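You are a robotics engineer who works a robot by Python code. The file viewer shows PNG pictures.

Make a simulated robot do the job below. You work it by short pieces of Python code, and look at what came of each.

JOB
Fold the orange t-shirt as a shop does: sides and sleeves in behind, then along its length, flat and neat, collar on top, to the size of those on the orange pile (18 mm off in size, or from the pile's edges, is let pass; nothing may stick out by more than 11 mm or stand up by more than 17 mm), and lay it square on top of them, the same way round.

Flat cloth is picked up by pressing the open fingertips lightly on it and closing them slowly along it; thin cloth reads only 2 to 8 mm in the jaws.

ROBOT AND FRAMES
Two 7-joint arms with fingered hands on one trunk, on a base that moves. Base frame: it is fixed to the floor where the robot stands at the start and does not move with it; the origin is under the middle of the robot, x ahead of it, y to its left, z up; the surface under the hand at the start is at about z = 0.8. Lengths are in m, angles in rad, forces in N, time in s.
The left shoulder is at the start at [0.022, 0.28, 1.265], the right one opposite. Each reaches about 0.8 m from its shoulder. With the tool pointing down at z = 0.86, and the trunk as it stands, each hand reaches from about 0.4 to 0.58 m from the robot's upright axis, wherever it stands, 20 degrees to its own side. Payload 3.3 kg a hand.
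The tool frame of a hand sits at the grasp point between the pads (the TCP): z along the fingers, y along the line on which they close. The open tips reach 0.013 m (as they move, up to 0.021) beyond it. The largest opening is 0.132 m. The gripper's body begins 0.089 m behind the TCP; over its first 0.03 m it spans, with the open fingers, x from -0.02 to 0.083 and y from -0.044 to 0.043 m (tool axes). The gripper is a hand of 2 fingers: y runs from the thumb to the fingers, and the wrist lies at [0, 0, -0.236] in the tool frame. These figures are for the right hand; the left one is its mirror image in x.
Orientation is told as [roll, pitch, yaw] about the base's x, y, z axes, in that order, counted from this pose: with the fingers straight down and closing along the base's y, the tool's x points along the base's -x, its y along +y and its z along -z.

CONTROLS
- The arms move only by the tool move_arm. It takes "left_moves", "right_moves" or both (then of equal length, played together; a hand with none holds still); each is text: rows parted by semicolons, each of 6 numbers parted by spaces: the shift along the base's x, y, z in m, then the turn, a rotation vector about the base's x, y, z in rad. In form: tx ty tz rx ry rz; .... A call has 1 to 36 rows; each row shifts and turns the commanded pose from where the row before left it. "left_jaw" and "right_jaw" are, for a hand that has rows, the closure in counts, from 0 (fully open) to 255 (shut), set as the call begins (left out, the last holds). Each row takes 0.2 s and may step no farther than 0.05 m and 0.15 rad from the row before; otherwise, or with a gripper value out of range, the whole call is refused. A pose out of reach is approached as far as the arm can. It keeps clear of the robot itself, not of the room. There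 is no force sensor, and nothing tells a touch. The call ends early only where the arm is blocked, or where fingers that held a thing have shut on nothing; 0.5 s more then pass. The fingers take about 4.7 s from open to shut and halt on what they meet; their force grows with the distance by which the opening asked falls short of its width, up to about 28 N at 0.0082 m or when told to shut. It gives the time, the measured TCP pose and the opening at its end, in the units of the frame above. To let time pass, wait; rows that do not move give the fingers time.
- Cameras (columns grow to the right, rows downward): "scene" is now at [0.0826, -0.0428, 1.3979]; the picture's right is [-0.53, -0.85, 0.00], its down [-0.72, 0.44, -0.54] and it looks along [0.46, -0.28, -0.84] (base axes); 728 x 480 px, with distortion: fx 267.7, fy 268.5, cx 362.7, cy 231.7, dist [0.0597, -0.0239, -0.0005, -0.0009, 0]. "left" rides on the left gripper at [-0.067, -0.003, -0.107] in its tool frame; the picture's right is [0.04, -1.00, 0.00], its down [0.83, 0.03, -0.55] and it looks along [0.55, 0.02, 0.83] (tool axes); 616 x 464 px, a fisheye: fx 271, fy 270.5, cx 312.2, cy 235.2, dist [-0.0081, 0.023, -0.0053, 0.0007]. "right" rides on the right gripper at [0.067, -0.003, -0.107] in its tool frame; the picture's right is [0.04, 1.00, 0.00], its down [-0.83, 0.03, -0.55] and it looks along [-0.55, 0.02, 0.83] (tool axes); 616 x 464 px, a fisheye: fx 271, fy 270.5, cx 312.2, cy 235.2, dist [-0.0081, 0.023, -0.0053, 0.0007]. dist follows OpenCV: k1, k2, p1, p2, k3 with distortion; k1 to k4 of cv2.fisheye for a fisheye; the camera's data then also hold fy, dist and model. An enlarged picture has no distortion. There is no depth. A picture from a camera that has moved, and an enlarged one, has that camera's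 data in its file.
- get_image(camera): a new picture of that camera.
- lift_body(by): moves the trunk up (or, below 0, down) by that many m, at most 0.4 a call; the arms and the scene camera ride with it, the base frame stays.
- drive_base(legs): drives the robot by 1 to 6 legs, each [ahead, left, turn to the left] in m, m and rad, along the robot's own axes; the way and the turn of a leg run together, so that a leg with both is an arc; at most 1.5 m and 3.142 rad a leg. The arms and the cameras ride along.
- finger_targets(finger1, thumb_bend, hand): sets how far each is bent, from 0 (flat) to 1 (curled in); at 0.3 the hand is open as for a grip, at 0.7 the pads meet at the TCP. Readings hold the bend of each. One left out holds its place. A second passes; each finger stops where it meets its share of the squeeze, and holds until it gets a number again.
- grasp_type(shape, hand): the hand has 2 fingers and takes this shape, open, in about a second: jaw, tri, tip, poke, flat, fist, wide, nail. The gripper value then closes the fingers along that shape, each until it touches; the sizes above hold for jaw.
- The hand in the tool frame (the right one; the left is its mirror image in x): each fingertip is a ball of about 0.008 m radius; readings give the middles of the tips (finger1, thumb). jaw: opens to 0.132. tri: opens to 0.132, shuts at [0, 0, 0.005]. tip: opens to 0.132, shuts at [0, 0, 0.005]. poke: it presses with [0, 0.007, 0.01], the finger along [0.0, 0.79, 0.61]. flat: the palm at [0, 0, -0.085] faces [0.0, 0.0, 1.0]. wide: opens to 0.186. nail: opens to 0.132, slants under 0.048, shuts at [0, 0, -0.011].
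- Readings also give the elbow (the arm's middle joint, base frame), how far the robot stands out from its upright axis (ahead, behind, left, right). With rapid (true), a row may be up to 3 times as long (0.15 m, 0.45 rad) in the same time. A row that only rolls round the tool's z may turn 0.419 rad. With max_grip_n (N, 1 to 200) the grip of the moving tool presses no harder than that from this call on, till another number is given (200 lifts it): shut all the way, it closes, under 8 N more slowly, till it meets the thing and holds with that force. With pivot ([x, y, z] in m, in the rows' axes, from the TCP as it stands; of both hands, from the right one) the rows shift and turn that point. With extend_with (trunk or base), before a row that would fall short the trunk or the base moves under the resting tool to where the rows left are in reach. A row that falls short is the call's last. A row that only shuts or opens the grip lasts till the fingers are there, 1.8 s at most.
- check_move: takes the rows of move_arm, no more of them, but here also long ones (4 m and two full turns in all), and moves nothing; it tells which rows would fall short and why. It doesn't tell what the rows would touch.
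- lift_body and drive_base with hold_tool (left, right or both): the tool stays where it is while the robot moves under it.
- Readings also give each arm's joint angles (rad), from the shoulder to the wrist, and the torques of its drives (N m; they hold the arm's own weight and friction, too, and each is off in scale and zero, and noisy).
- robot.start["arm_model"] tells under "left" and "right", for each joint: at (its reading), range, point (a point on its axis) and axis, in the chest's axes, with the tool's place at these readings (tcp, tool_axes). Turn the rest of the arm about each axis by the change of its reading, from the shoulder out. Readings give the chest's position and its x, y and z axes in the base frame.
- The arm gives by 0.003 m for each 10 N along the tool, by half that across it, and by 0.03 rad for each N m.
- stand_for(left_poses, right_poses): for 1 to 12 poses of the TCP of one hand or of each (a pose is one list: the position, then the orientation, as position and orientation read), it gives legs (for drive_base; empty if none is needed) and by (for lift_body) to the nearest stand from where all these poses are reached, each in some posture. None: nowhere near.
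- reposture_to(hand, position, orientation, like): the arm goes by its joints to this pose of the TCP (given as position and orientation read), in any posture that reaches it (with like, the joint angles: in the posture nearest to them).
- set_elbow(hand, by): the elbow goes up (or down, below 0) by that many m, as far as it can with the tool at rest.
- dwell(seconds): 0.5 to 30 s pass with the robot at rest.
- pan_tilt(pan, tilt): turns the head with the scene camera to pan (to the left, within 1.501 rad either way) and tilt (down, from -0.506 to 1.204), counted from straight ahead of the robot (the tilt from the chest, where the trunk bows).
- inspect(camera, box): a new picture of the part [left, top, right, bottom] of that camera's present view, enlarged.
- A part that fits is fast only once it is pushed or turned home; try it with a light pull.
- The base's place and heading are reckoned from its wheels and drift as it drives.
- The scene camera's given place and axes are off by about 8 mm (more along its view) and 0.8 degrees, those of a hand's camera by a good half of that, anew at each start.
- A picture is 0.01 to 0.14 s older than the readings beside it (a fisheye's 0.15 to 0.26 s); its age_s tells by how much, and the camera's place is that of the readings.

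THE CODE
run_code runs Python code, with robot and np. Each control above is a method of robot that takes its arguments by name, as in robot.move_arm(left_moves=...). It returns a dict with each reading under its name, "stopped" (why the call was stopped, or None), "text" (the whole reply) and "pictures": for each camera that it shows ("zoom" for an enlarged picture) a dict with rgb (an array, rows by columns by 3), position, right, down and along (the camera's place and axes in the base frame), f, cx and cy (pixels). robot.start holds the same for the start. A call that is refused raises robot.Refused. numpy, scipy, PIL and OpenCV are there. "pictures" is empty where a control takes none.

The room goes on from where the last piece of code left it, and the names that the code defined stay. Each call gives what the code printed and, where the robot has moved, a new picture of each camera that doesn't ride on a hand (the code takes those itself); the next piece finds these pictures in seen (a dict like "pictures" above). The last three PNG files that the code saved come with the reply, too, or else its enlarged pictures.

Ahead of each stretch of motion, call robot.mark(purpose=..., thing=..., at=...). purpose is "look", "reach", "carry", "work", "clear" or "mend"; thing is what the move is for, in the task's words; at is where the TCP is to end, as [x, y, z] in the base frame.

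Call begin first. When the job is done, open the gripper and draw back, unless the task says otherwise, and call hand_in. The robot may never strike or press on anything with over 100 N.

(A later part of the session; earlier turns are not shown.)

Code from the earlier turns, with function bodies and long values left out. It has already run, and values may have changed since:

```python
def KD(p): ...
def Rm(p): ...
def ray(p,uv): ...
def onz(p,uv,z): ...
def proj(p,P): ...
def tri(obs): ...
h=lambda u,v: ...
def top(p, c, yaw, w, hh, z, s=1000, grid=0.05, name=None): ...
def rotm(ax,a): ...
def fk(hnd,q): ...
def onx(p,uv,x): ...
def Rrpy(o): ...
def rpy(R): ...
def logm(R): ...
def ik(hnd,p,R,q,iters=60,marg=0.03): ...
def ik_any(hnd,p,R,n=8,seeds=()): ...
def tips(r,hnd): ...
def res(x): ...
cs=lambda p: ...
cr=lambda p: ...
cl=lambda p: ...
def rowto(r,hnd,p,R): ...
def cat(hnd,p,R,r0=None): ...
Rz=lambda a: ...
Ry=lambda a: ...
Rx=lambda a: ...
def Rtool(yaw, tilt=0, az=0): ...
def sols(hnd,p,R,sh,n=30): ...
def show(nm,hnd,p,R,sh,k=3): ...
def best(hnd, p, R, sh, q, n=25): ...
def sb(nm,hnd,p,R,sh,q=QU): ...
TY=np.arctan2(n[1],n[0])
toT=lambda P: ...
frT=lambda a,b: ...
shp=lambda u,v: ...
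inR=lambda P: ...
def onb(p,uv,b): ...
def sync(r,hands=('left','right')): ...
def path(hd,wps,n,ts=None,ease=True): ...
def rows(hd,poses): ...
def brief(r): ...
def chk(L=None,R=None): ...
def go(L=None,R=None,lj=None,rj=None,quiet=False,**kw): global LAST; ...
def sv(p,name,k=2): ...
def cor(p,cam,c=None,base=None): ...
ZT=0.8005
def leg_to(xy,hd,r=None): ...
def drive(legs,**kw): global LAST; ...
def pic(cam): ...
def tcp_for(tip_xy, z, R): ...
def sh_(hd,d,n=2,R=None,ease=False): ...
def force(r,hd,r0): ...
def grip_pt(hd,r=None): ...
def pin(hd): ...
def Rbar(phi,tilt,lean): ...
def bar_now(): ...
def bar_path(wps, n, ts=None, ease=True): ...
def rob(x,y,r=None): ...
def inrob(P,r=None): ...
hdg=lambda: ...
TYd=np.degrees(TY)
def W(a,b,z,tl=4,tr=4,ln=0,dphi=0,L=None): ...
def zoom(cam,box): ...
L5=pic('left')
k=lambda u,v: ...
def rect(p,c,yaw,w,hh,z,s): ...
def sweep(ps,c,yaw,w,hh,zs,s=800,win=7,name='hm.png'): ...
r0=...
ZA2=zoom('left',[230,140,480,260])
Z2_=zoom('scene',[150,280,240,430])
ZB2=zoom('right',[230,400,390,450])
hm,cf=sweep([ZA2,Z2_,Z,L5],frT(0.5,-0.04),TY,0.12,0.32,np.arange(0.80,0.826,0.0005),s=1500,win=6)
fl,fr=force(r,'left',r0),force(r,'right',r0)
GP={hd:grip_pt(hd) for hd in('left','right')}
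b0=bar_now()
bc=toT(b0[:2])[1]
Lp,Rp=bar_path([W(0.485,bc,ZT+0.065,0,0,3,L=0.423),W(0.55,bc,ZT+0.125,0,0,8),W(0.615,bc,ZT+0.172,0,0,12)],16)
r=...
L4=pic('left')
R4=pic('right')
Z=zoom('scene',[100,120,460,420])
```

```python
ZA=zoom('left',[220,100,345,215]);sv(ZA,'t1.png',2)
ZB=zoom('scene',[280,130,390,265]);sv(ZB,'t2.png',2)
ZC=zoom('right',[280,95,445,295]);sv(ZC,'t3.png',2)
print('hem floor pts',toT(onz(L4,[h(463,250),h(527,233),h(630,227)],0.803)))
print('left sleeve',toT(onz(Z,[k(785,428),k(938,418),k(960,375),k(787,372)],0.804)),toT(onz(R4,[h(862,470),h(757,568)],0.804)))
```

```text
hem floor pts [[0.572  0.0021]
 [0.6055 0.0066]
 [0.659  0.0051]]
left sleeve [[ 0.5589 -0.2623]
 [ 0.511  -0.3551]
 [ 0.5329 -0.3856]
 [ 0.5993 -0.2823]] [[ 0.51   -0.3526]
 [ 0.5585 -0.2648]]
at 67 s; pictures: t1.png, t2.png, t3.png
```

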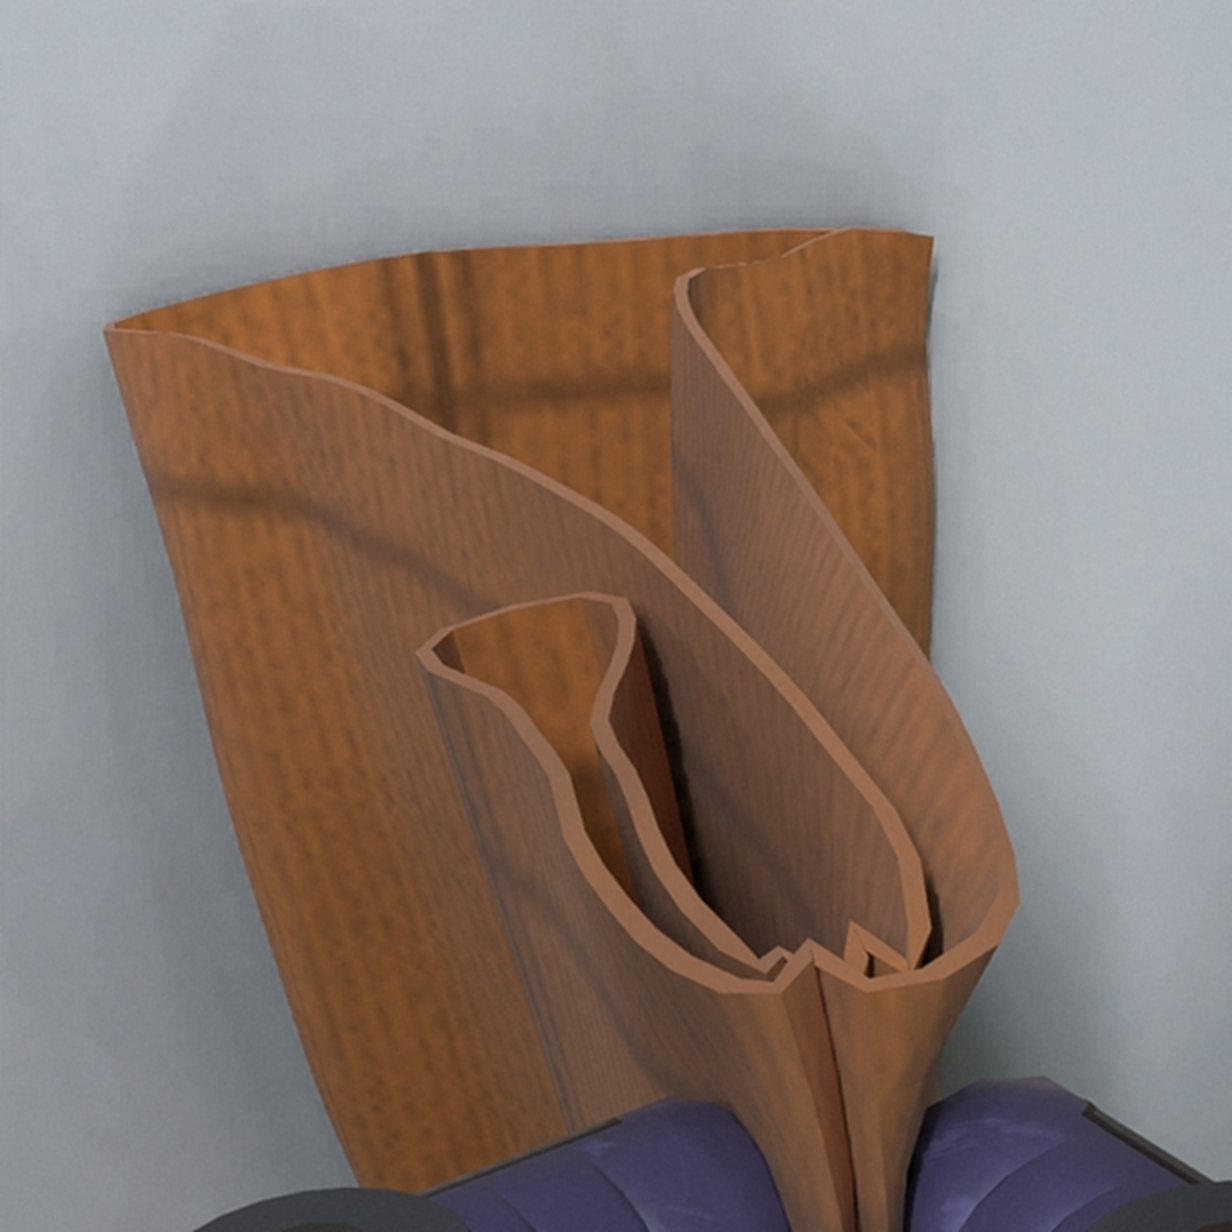

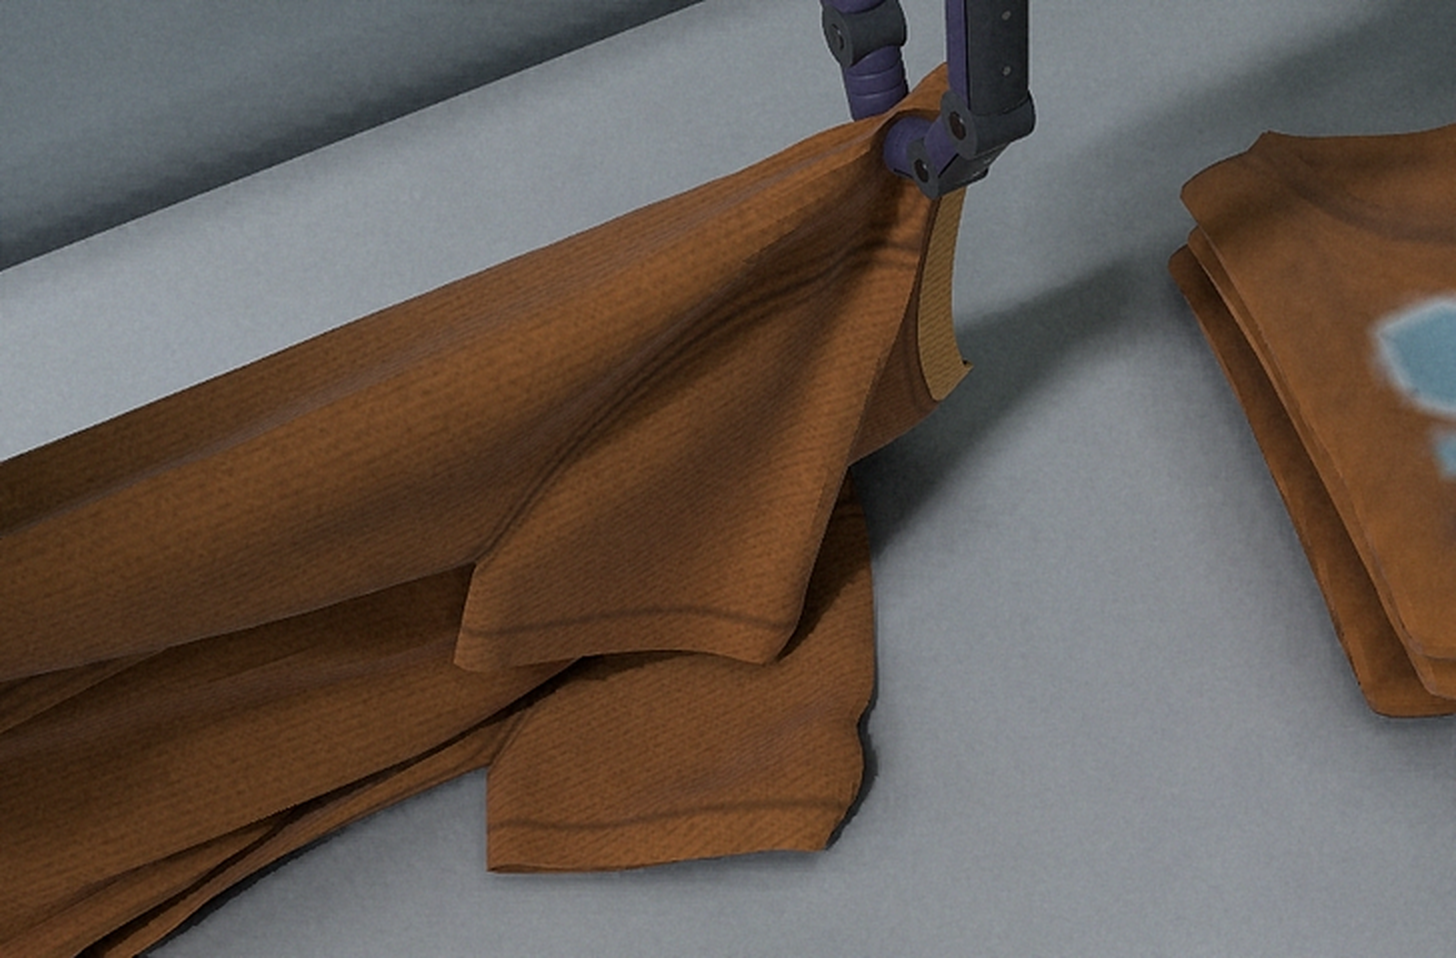

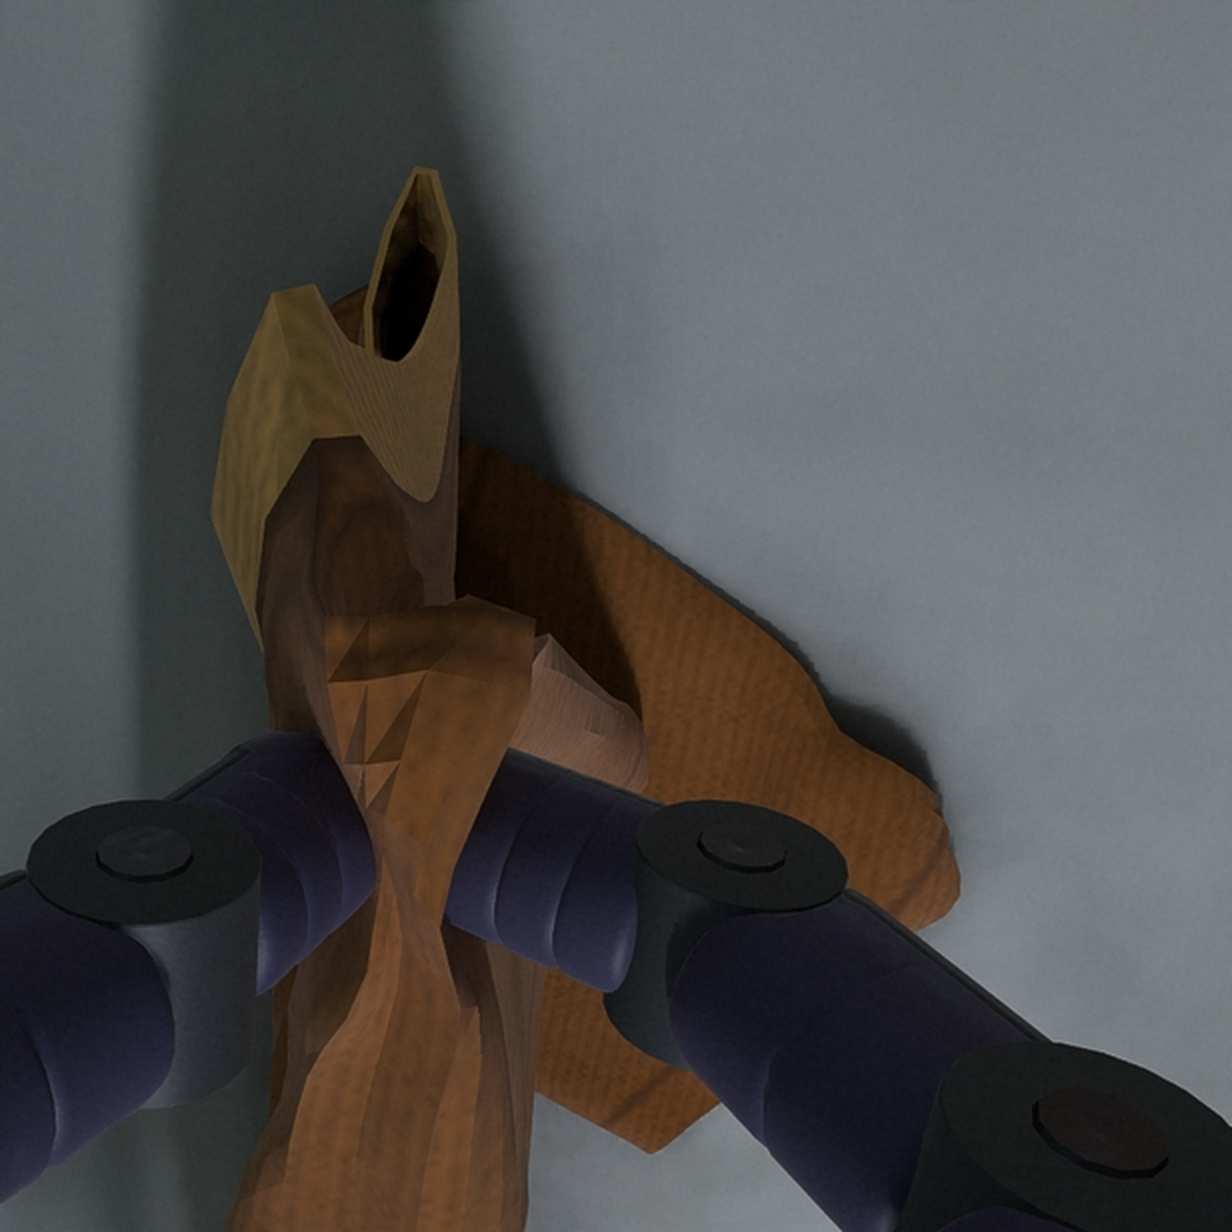

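```python
Lp,Rp=bar_path([W(0.66,bc,ZT+0.183,0,0,16),W(0.705,bc,ZT+0.183,0,0,20)],9)
if chk(Lp,Rp): r=go(Lp,Rp)
L4=pic('left');R4=pic('right')
ZA=zoom('left',[190,100,335,230]);sv(ZA,'t1.png',2)
ZC=zoom('right',[280,95,500,330]);sv(ZC,'t2.png',2)
Z=zoom('scene',[80,100,420,330]);sv(Z,'t3.png',2)
```

```text
every row is in reach
left fingertips at the last pose, as now bent (base frame): [[0.632, -0.294, 0.98], [0.647, -0.3, 0.987]]
right fingertips at the last pose, as now bent (base frame): [[0.465, -0.685, 0.979], [0.479, -0.692, 0.985]]
t 69.2 stopped None base [0.0639, -0.2352, -0.407] chest [0.0751, -0.2402, 1.2049]
  left [0.6438, -0.299, 0.9898] T [ 0.7095 -0.0214] err [ 0.0001  0.0002 -0.0003] 0.003 gap 0.0024 
     q [1.997, 0.178, -2.046, 1.264, -1.138, 0.183, -0.452] tau [15.97, 0.5, 5.42, -2.62, 0.13, -0.24, 0.0] 
     tips [[0.0004, 0.0147, 0.0044], [0.0004, -0.003, 0.0048]] [0.67, 0.7]
  right [0.4766, -0.6902, 0.9884] T [ 0.7098 -0.4469] err [ 0.0001  0.0004 -0.0009] 0.005 gap 0.0044 
     q [2.014, 0.407, -2.07, 1.363, -1.119, 0.148, -0.595] tau [15.4, -1.28, 4.39, -2.16, 0.15, -0.35, 0.01] 
     tips [[0.0005, 0.0152, 0.0037], [0.0009, -0.0021, 0.0039]] [0.67, 0.7]
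at 69 s; pictures: scene, t1.png, t2.png, t3.png
```

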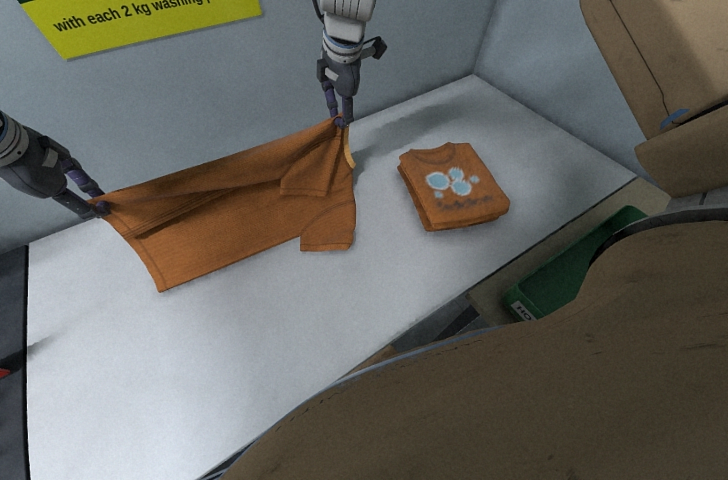

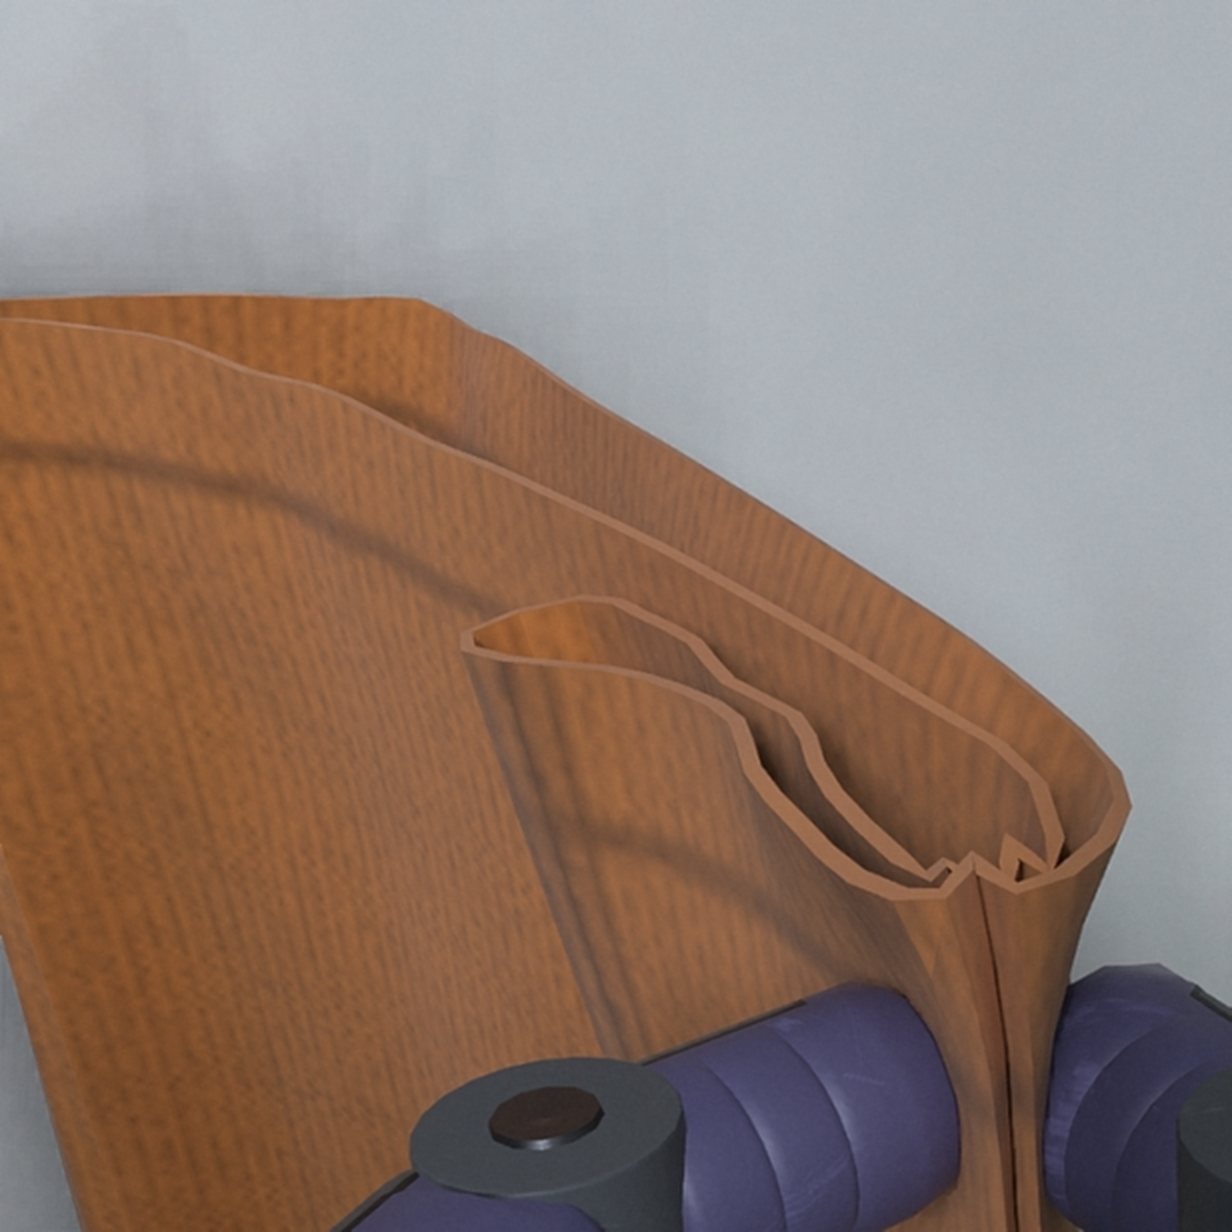

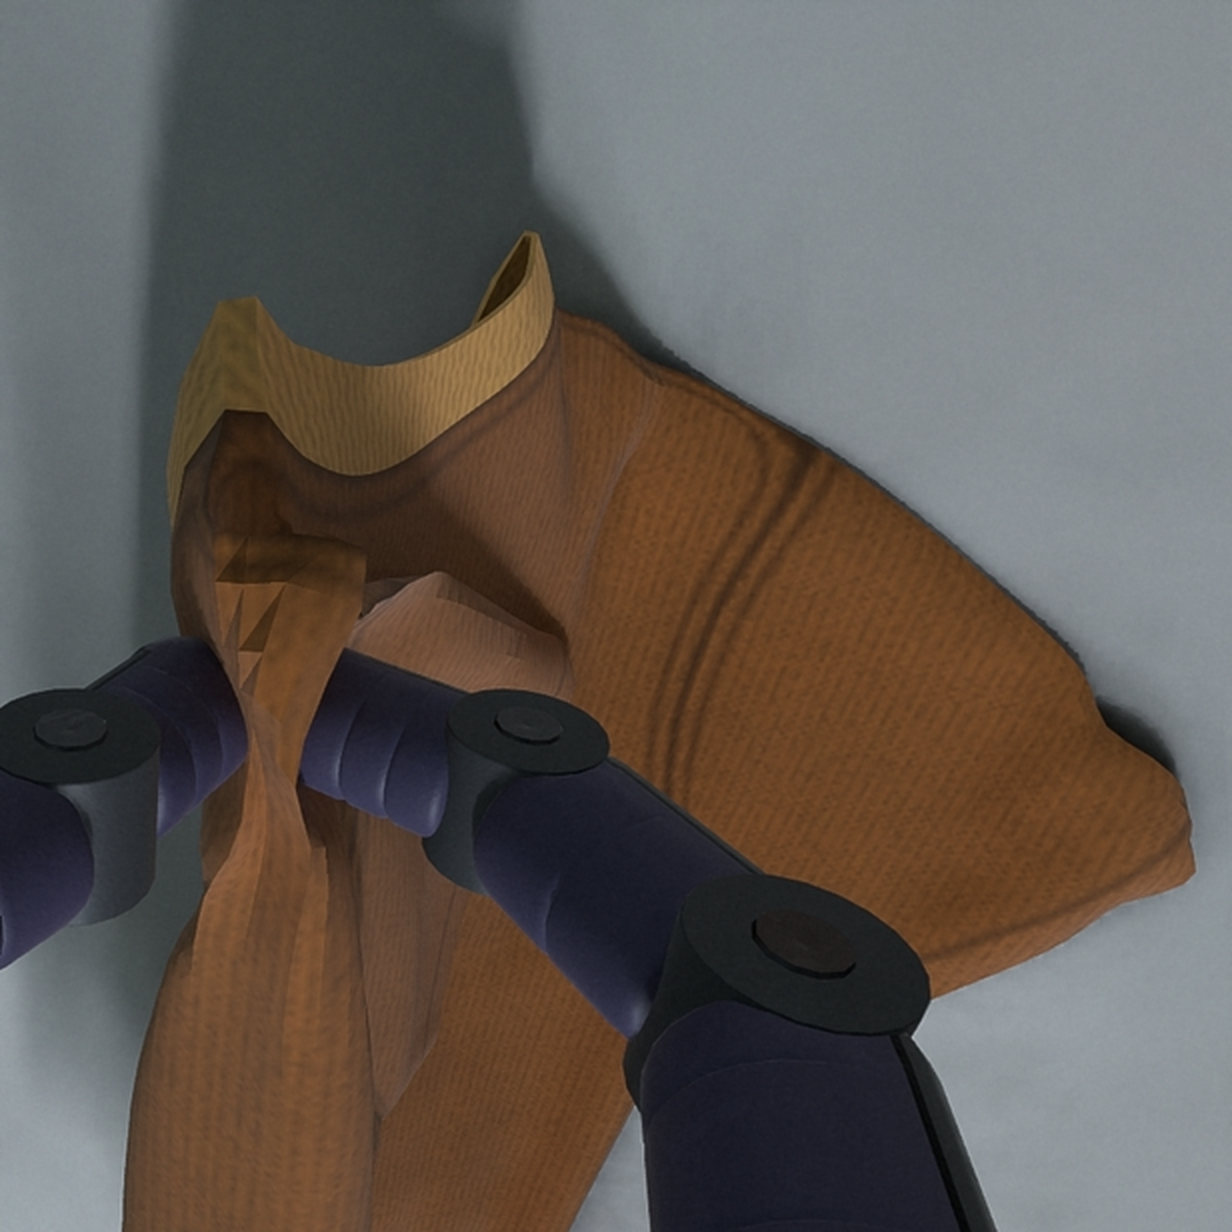

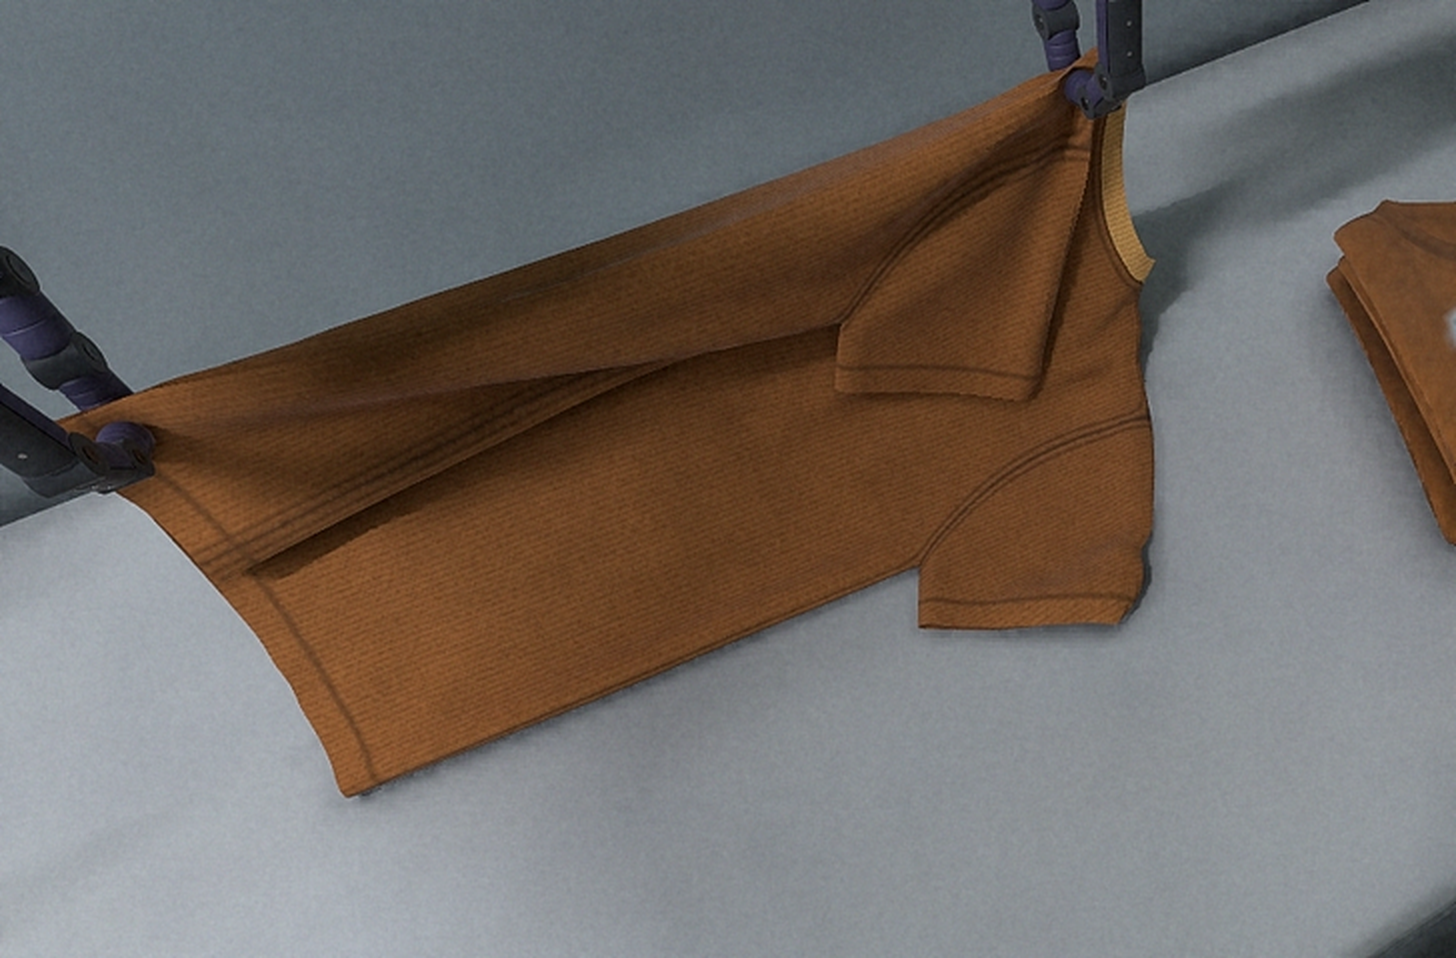

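```python
print('table pts scene',np.round(toT(onz(Z,[k(345,795),k(640,672),k(920,565),k(1150,420),k(1120,625),k(920,628)],0.805)),4))
print('R cam',toT(onz(ZC,[k(815,450),k(1192,872),k(655,790)],0.805)))
for nm,o in(('collar L tip',[(Z,k(1153,260)),(ZC,k(530,232))]),('R sleeve tip',[(Z,k(1032,398)),(ZC,k(568,645))]),('R seam hem',[(Z,k(215,580)),(ZA,k(463,643))])):
    X,e=tri(o);print(nm,toT(X),X[2]-ZT,e)
sv(L4,'L.png');sv(R4,'R.png')
```

```text
table pts scene [[ 0.6262  0.0142]
 [ 0.6166 -0.1281]
 [ 0.6005 -0.2785]
 [ 0.622  -0.4374]
 [ 0.5107 -0.3532]
 [ 0.5645 -0.2622]]
R cam [[ 0.622  -0.4387]
 [ 0.5074 -0.3498]
 [ 0.6309 -0.3404]]
collar L tip [ 0.6921 -0.4832] 0.05240489849567764 [0.0007, 0.0007]
R sleeve tip [ 0.6647 -0.3831] 0.014618624640923561 [0.0011, 0.0011]
R seam hem [ 0.6801 -0.0069] 0.11360163371684773 [0.0007, 0.0007]
at 69 s; pictures: L.png, R.png
```

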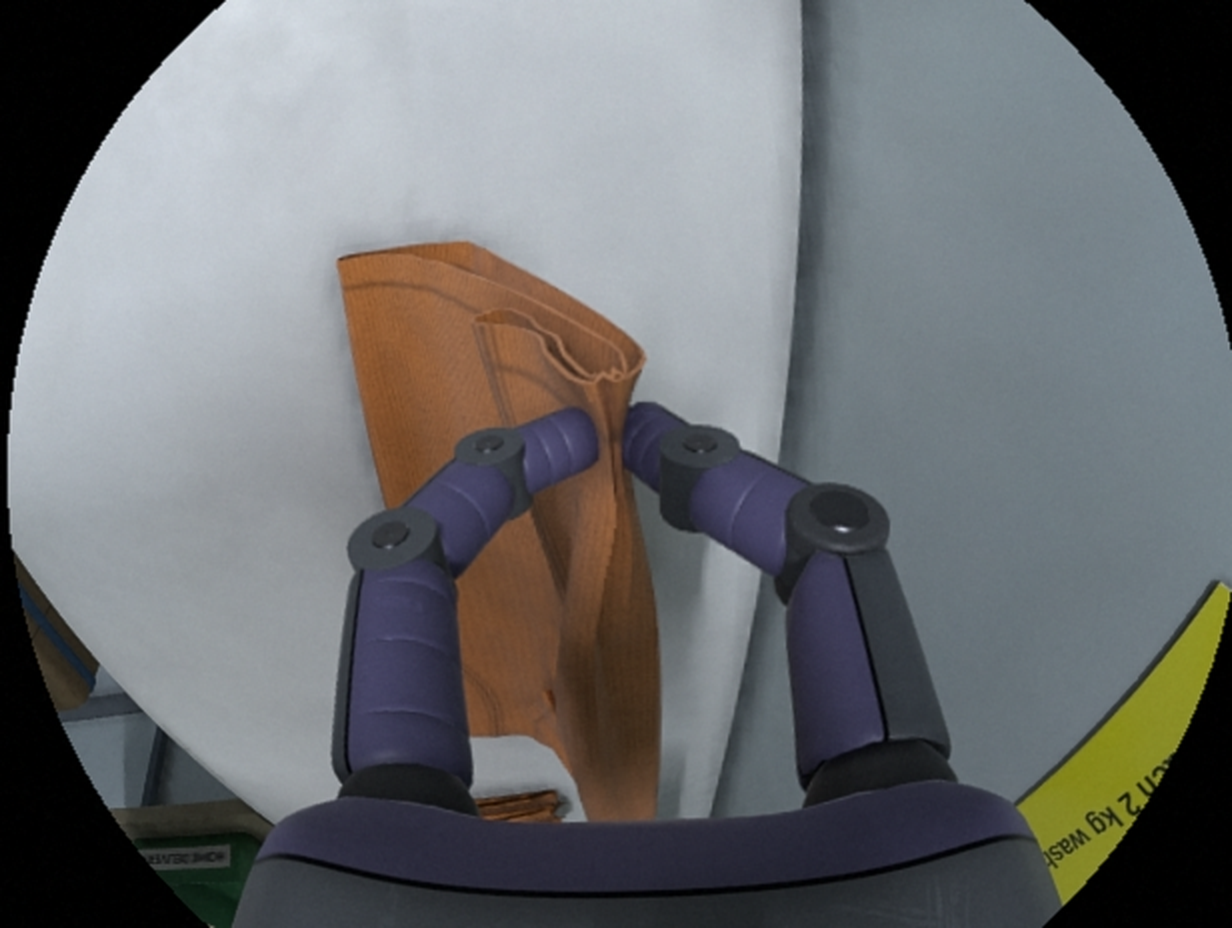

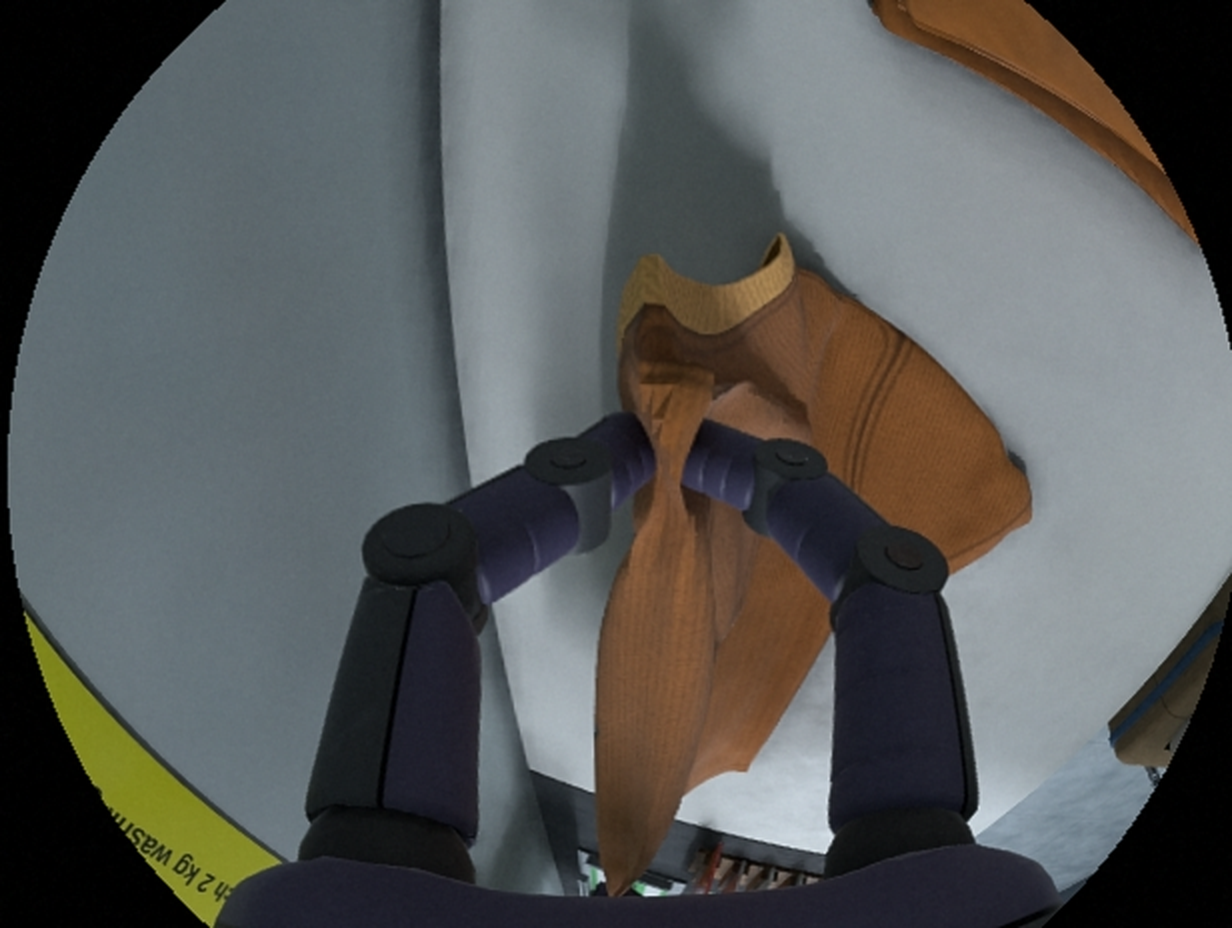

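```python
X,e=tri([(Z,k(343,795)),(L4,h(338,259))]);print('hem seam',toT(X),X[2]-ZT,e)
dp=-2.7
Lp,Rp=bar_path([W(0.68,bc,ZT+0.180,0,0,20,dp),W(0.65,bc,ZT+0.152,0,0,21,dp),W(0.615,bc,ZT+0.117,0,0,22,dp)],11,ts=[0.25,0.6,1])
print(toT(Lp[-1][0]),toT(Rp[-1][0]))
if chk(Lp,Rp): r=go(Lp,Rp)
L4=pic('left');R4=pic('right');sv(L4,'L.png');sv(R4,'R.png')
Z=zoom('scene',[80,130,420,360]);sv(Z,'t3.png',2)
```

```text
hem seam [0.6223 0.0112] 0.011243443015939603 [0.0007, 0.0007]
[ 0.6294 -0.0221] [ 0.6096 -0.4473]
every row is in reach
left fingertips at the last pose, as now bent (base frame): [[0.558, -0.262, 0.915], [0.574, -0.27, 0.921]]
right fingertips at the last pose, as now bent (base frame): [[0.373, -0.645, 0.913], [0.387, -0.652, 0.92]]
t 72.2 stopped None base [0.0639, -0.2352, -0.407] chest [0.0744, -0.2399, 1.2047]
  left [0.5697, -0.2671, 0.9238] T [ 0.6288 -0.0213] err [-0.0002  0.001  -0.0005] 0.000 gap 0.0024 
     q [1.932, 0.33, -2.049, 1.799, -1.08, -0.152, -0.169] tau [14.15, -0.9, 6.1, -1.45, 0.05, -0.16, -0.03] 
     tips [[0.0004, 0.0147, 0.0044], [0.0004, -0.003, 0.0048]] [0.67, 0.7]
  right [0.384, -0.6506, 0.922] T [ 0.6091 -0.4469] err [-0.0003  0.0006 -0.0015] 0.002 gap 0.0044 
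     q [1.948, 0.595, -2.065, 1.967, -1.119, -0.223, -0.197] tau [12.69, -2.27, 4.62, -0.67, -0.1, -0.25, -0.02] 
     tips [[0.0005, 0.0152, 0.0037], [0.0009, -0.0021, 0.0039]] [0.67, 0.7]
at 73 s; pictures: scene, L.png, R.png, t3.png
```

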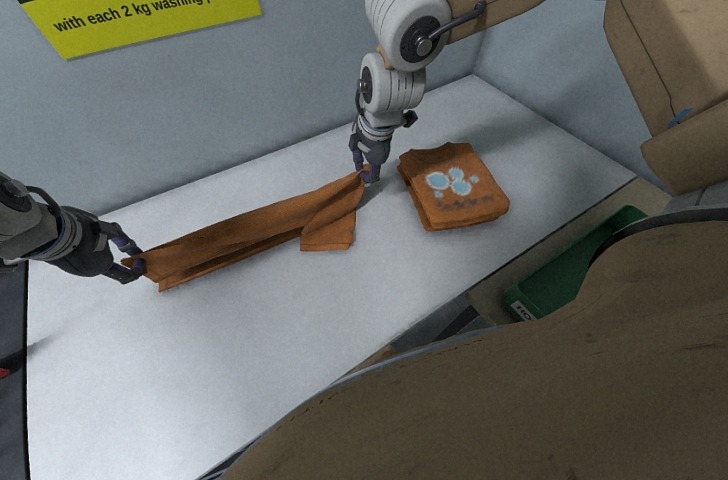

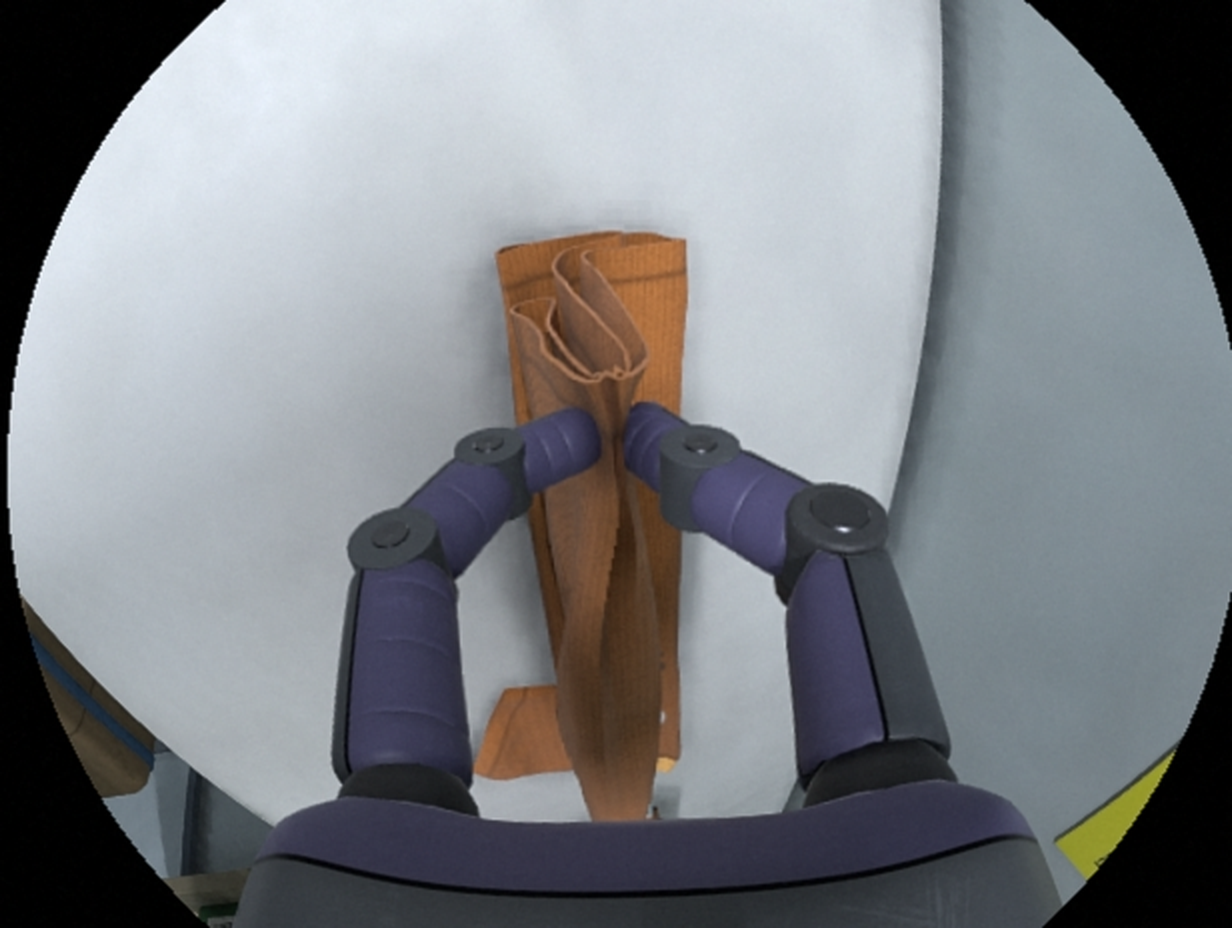

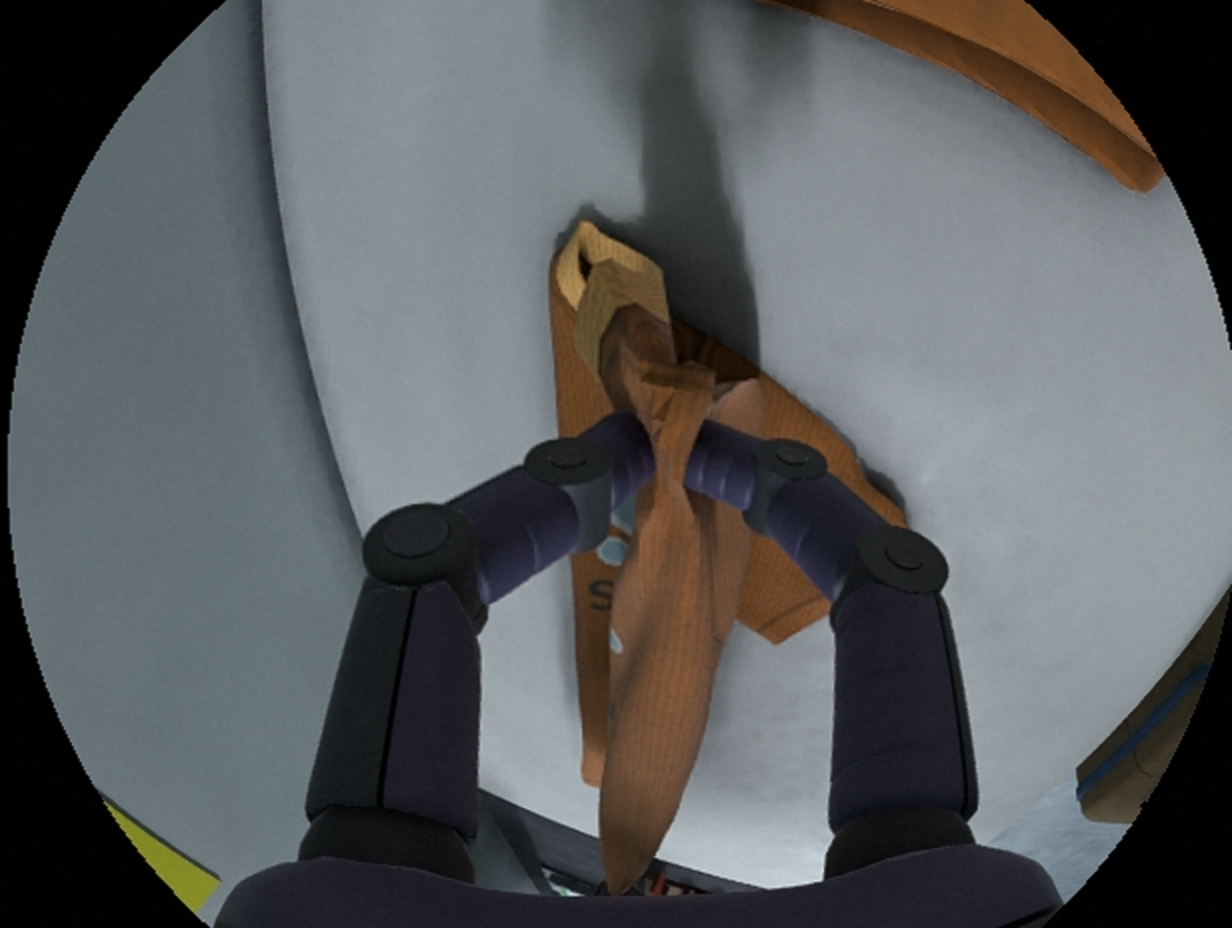

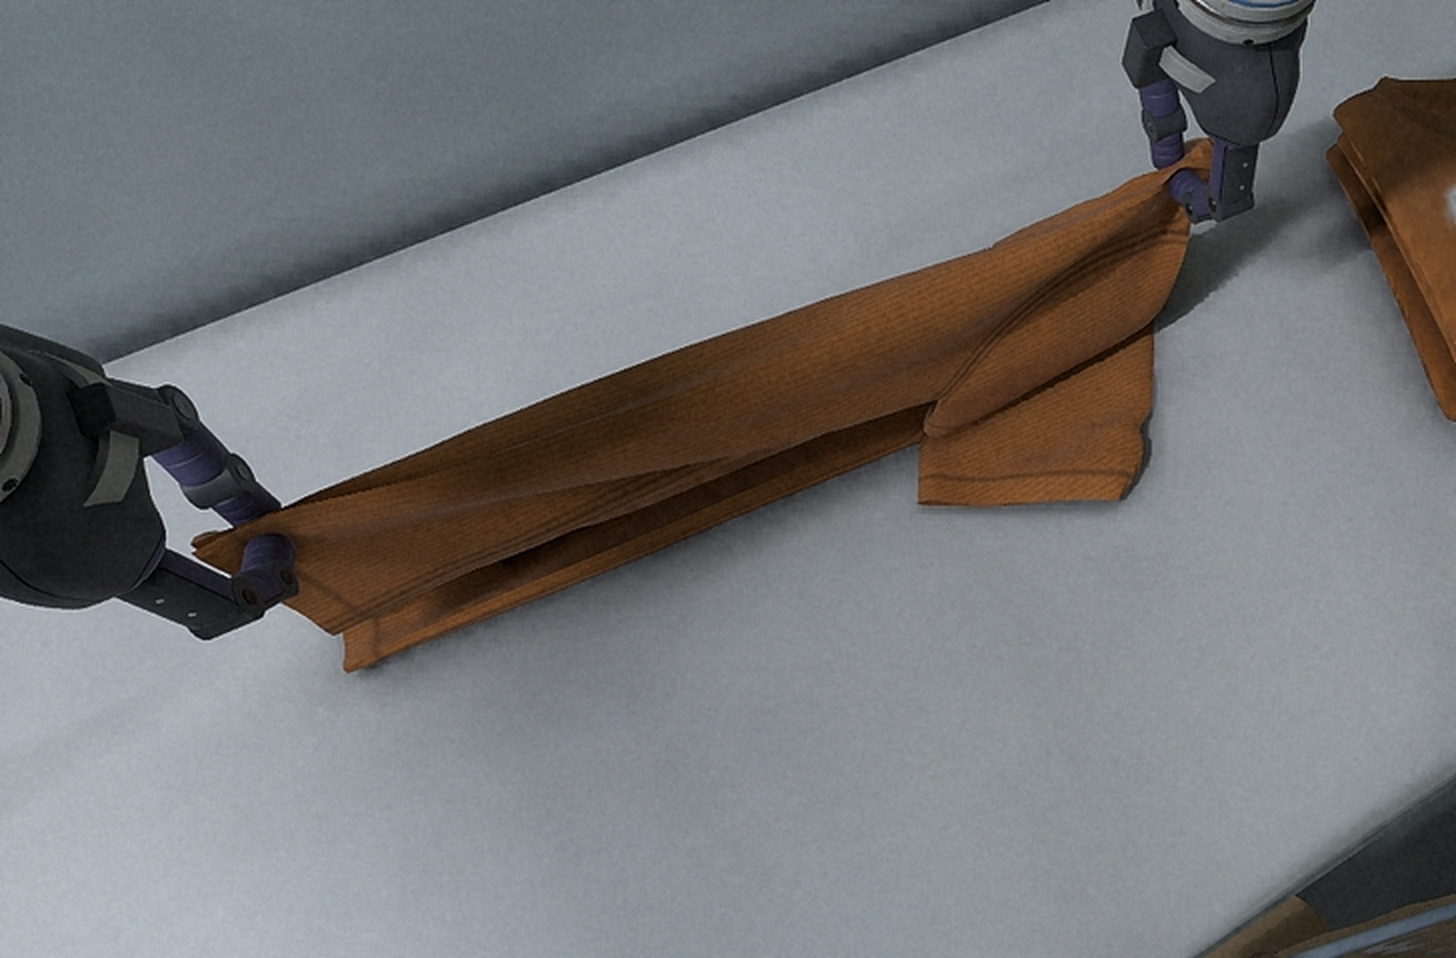

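```python
ZA=zoom('left',[235,105,355,215]);sv(ZA,'t1.png',2)
print('L cam crease',toT(onz(L4,[h(687,240),h(686,300),h(681,600),h(680,750)],ZT+0.009)),'seam',toT(onz(L4,[h(497,250)],ZT+0.008)))
print('R cam crease',toT(onz(R4,[h(550,268),h(556,400),h(572,580),h(583,775)],ZT+0.009)))
X,e=tri([(L4,h(686,240)),(R4,h(584,780))]);print(toT(X),X[2]-ZT,e)
print('S/small bubble',toT(onz(R4,[h(612,550)],ZT+0.015)),'collar tip',toT(onz(R4,[h(585,221)],ZT+0.015)))
```

```text
L cam crease [[ 0.7053  0.001 ]
 [ 0.7034 -0.0276]
 [ 0.6956 -0.2259]
 [ 0.6936 -0.4531]] seam [[0.6215 0.0099]]
R cam crease [[ 0.6906 -0.4639]
 [ 0.6915 -0.3984]
 [ 0.6905 -0.2783]
 [ 0.7017  0.0055]]
[0.6992 0.0026] 0.015819895157185737 [0.0017, 0.0017]
S/small bubble [[ 0.6607 -0.3172]] collar tip [[ 0.67  -0.486]]
at 73 s; pictures: t1.png
```

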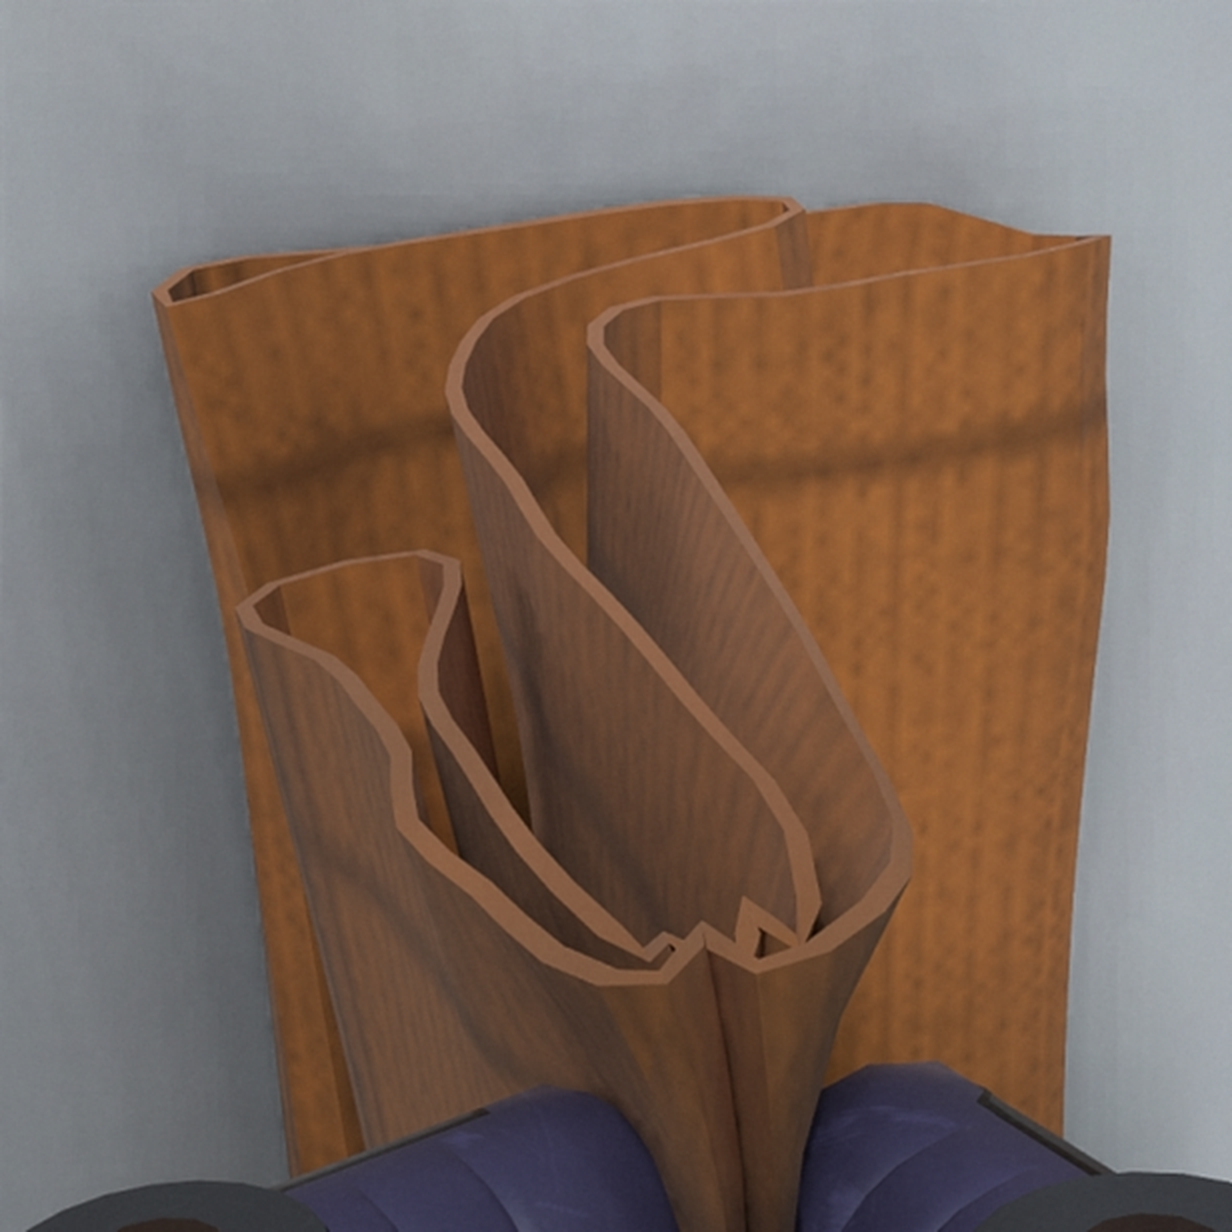

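```python
def HW(hd,a,b,hh,lean=0,dphi=0,tilt=0):
    R=Rbar(TYd-90+dphi,tilt,lean);return (np.r_[frT(a,b),ZT+hh]-R@GP[hd],R)
bl,br=toT(pin('left'))[1],toT(pin('right'))[1];print(bl,br)
Lp=path('left',[HW('left',0.612,bl,0.112,22,-3),HW('left',0.582,bl,0.082,23,-3)],8)
Rp=path('right',[HW('right',0.586,br+0.0003,0.124,22,-3),HW('right',0.552,br+0.0006,0.088,23,-3)],8)
if chk(Lp,Rp): r=go(Lp,Rp)
L4=pic('left');R4=pic('right');sv(L4,'L.png');sv(R4,'R.png')
Z=zoom('scene',[80,150,420,380]);sv(Z,'t3.png',2)
```

```text
-0.02226145663310038 -0.44778854336689955
every row is in reach
left fingertips at the last pose, as now bent (base frame): [[0.519, -0.245, 0.88], [0.534, -0.253, 0.886]]
right fingertips at the last pose, as now bent (base frame): [[0.325, -0.624, 0.884], [0.339, -0.631, 0.891]]
t 74.9 stopped None base [0.064, -0.2352, -0.407] chest [0.0743, -0.2397, 1.2039]
  left [0.5298, -0.2502, 0.8893] T [ 0.5855 -0.0214] err [-0.0004  0.0009 -0.    ] 0.002 gap 0.0024 
     q [1.866, 0.339, -2.072, 1.99, -1.089, -0.33, -0.019] tau [13.58, -1.15, 6.28, -0.92, -0.12, -0.19, -0.03] 
     tips [[-0.0005, 0.015, 0.0035], [0.0004, -0.003, 0.0048]] [0.67, 0.7]
  right [0.3357, -0.6289, 0.8938] T [ 0.5562 -0.446 ] err [-0.0001  0.0009 -0.0008] 0.007 gap 0.0044 
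     q [1.908, 0.614, -2.115, 2.199, -1.129, -0.396, 0.0] tau [12.13, -1.3, 4.17, -0.34, -0.15, -0.3, -0.01] 
     tips [[-0.0007, 0.0145, 0.0046], [0.0009, -0.0021, 0.0039]] [0.67, 0.7]
at 76 s; pictures: scene, L.png, R.png, t3.png
```

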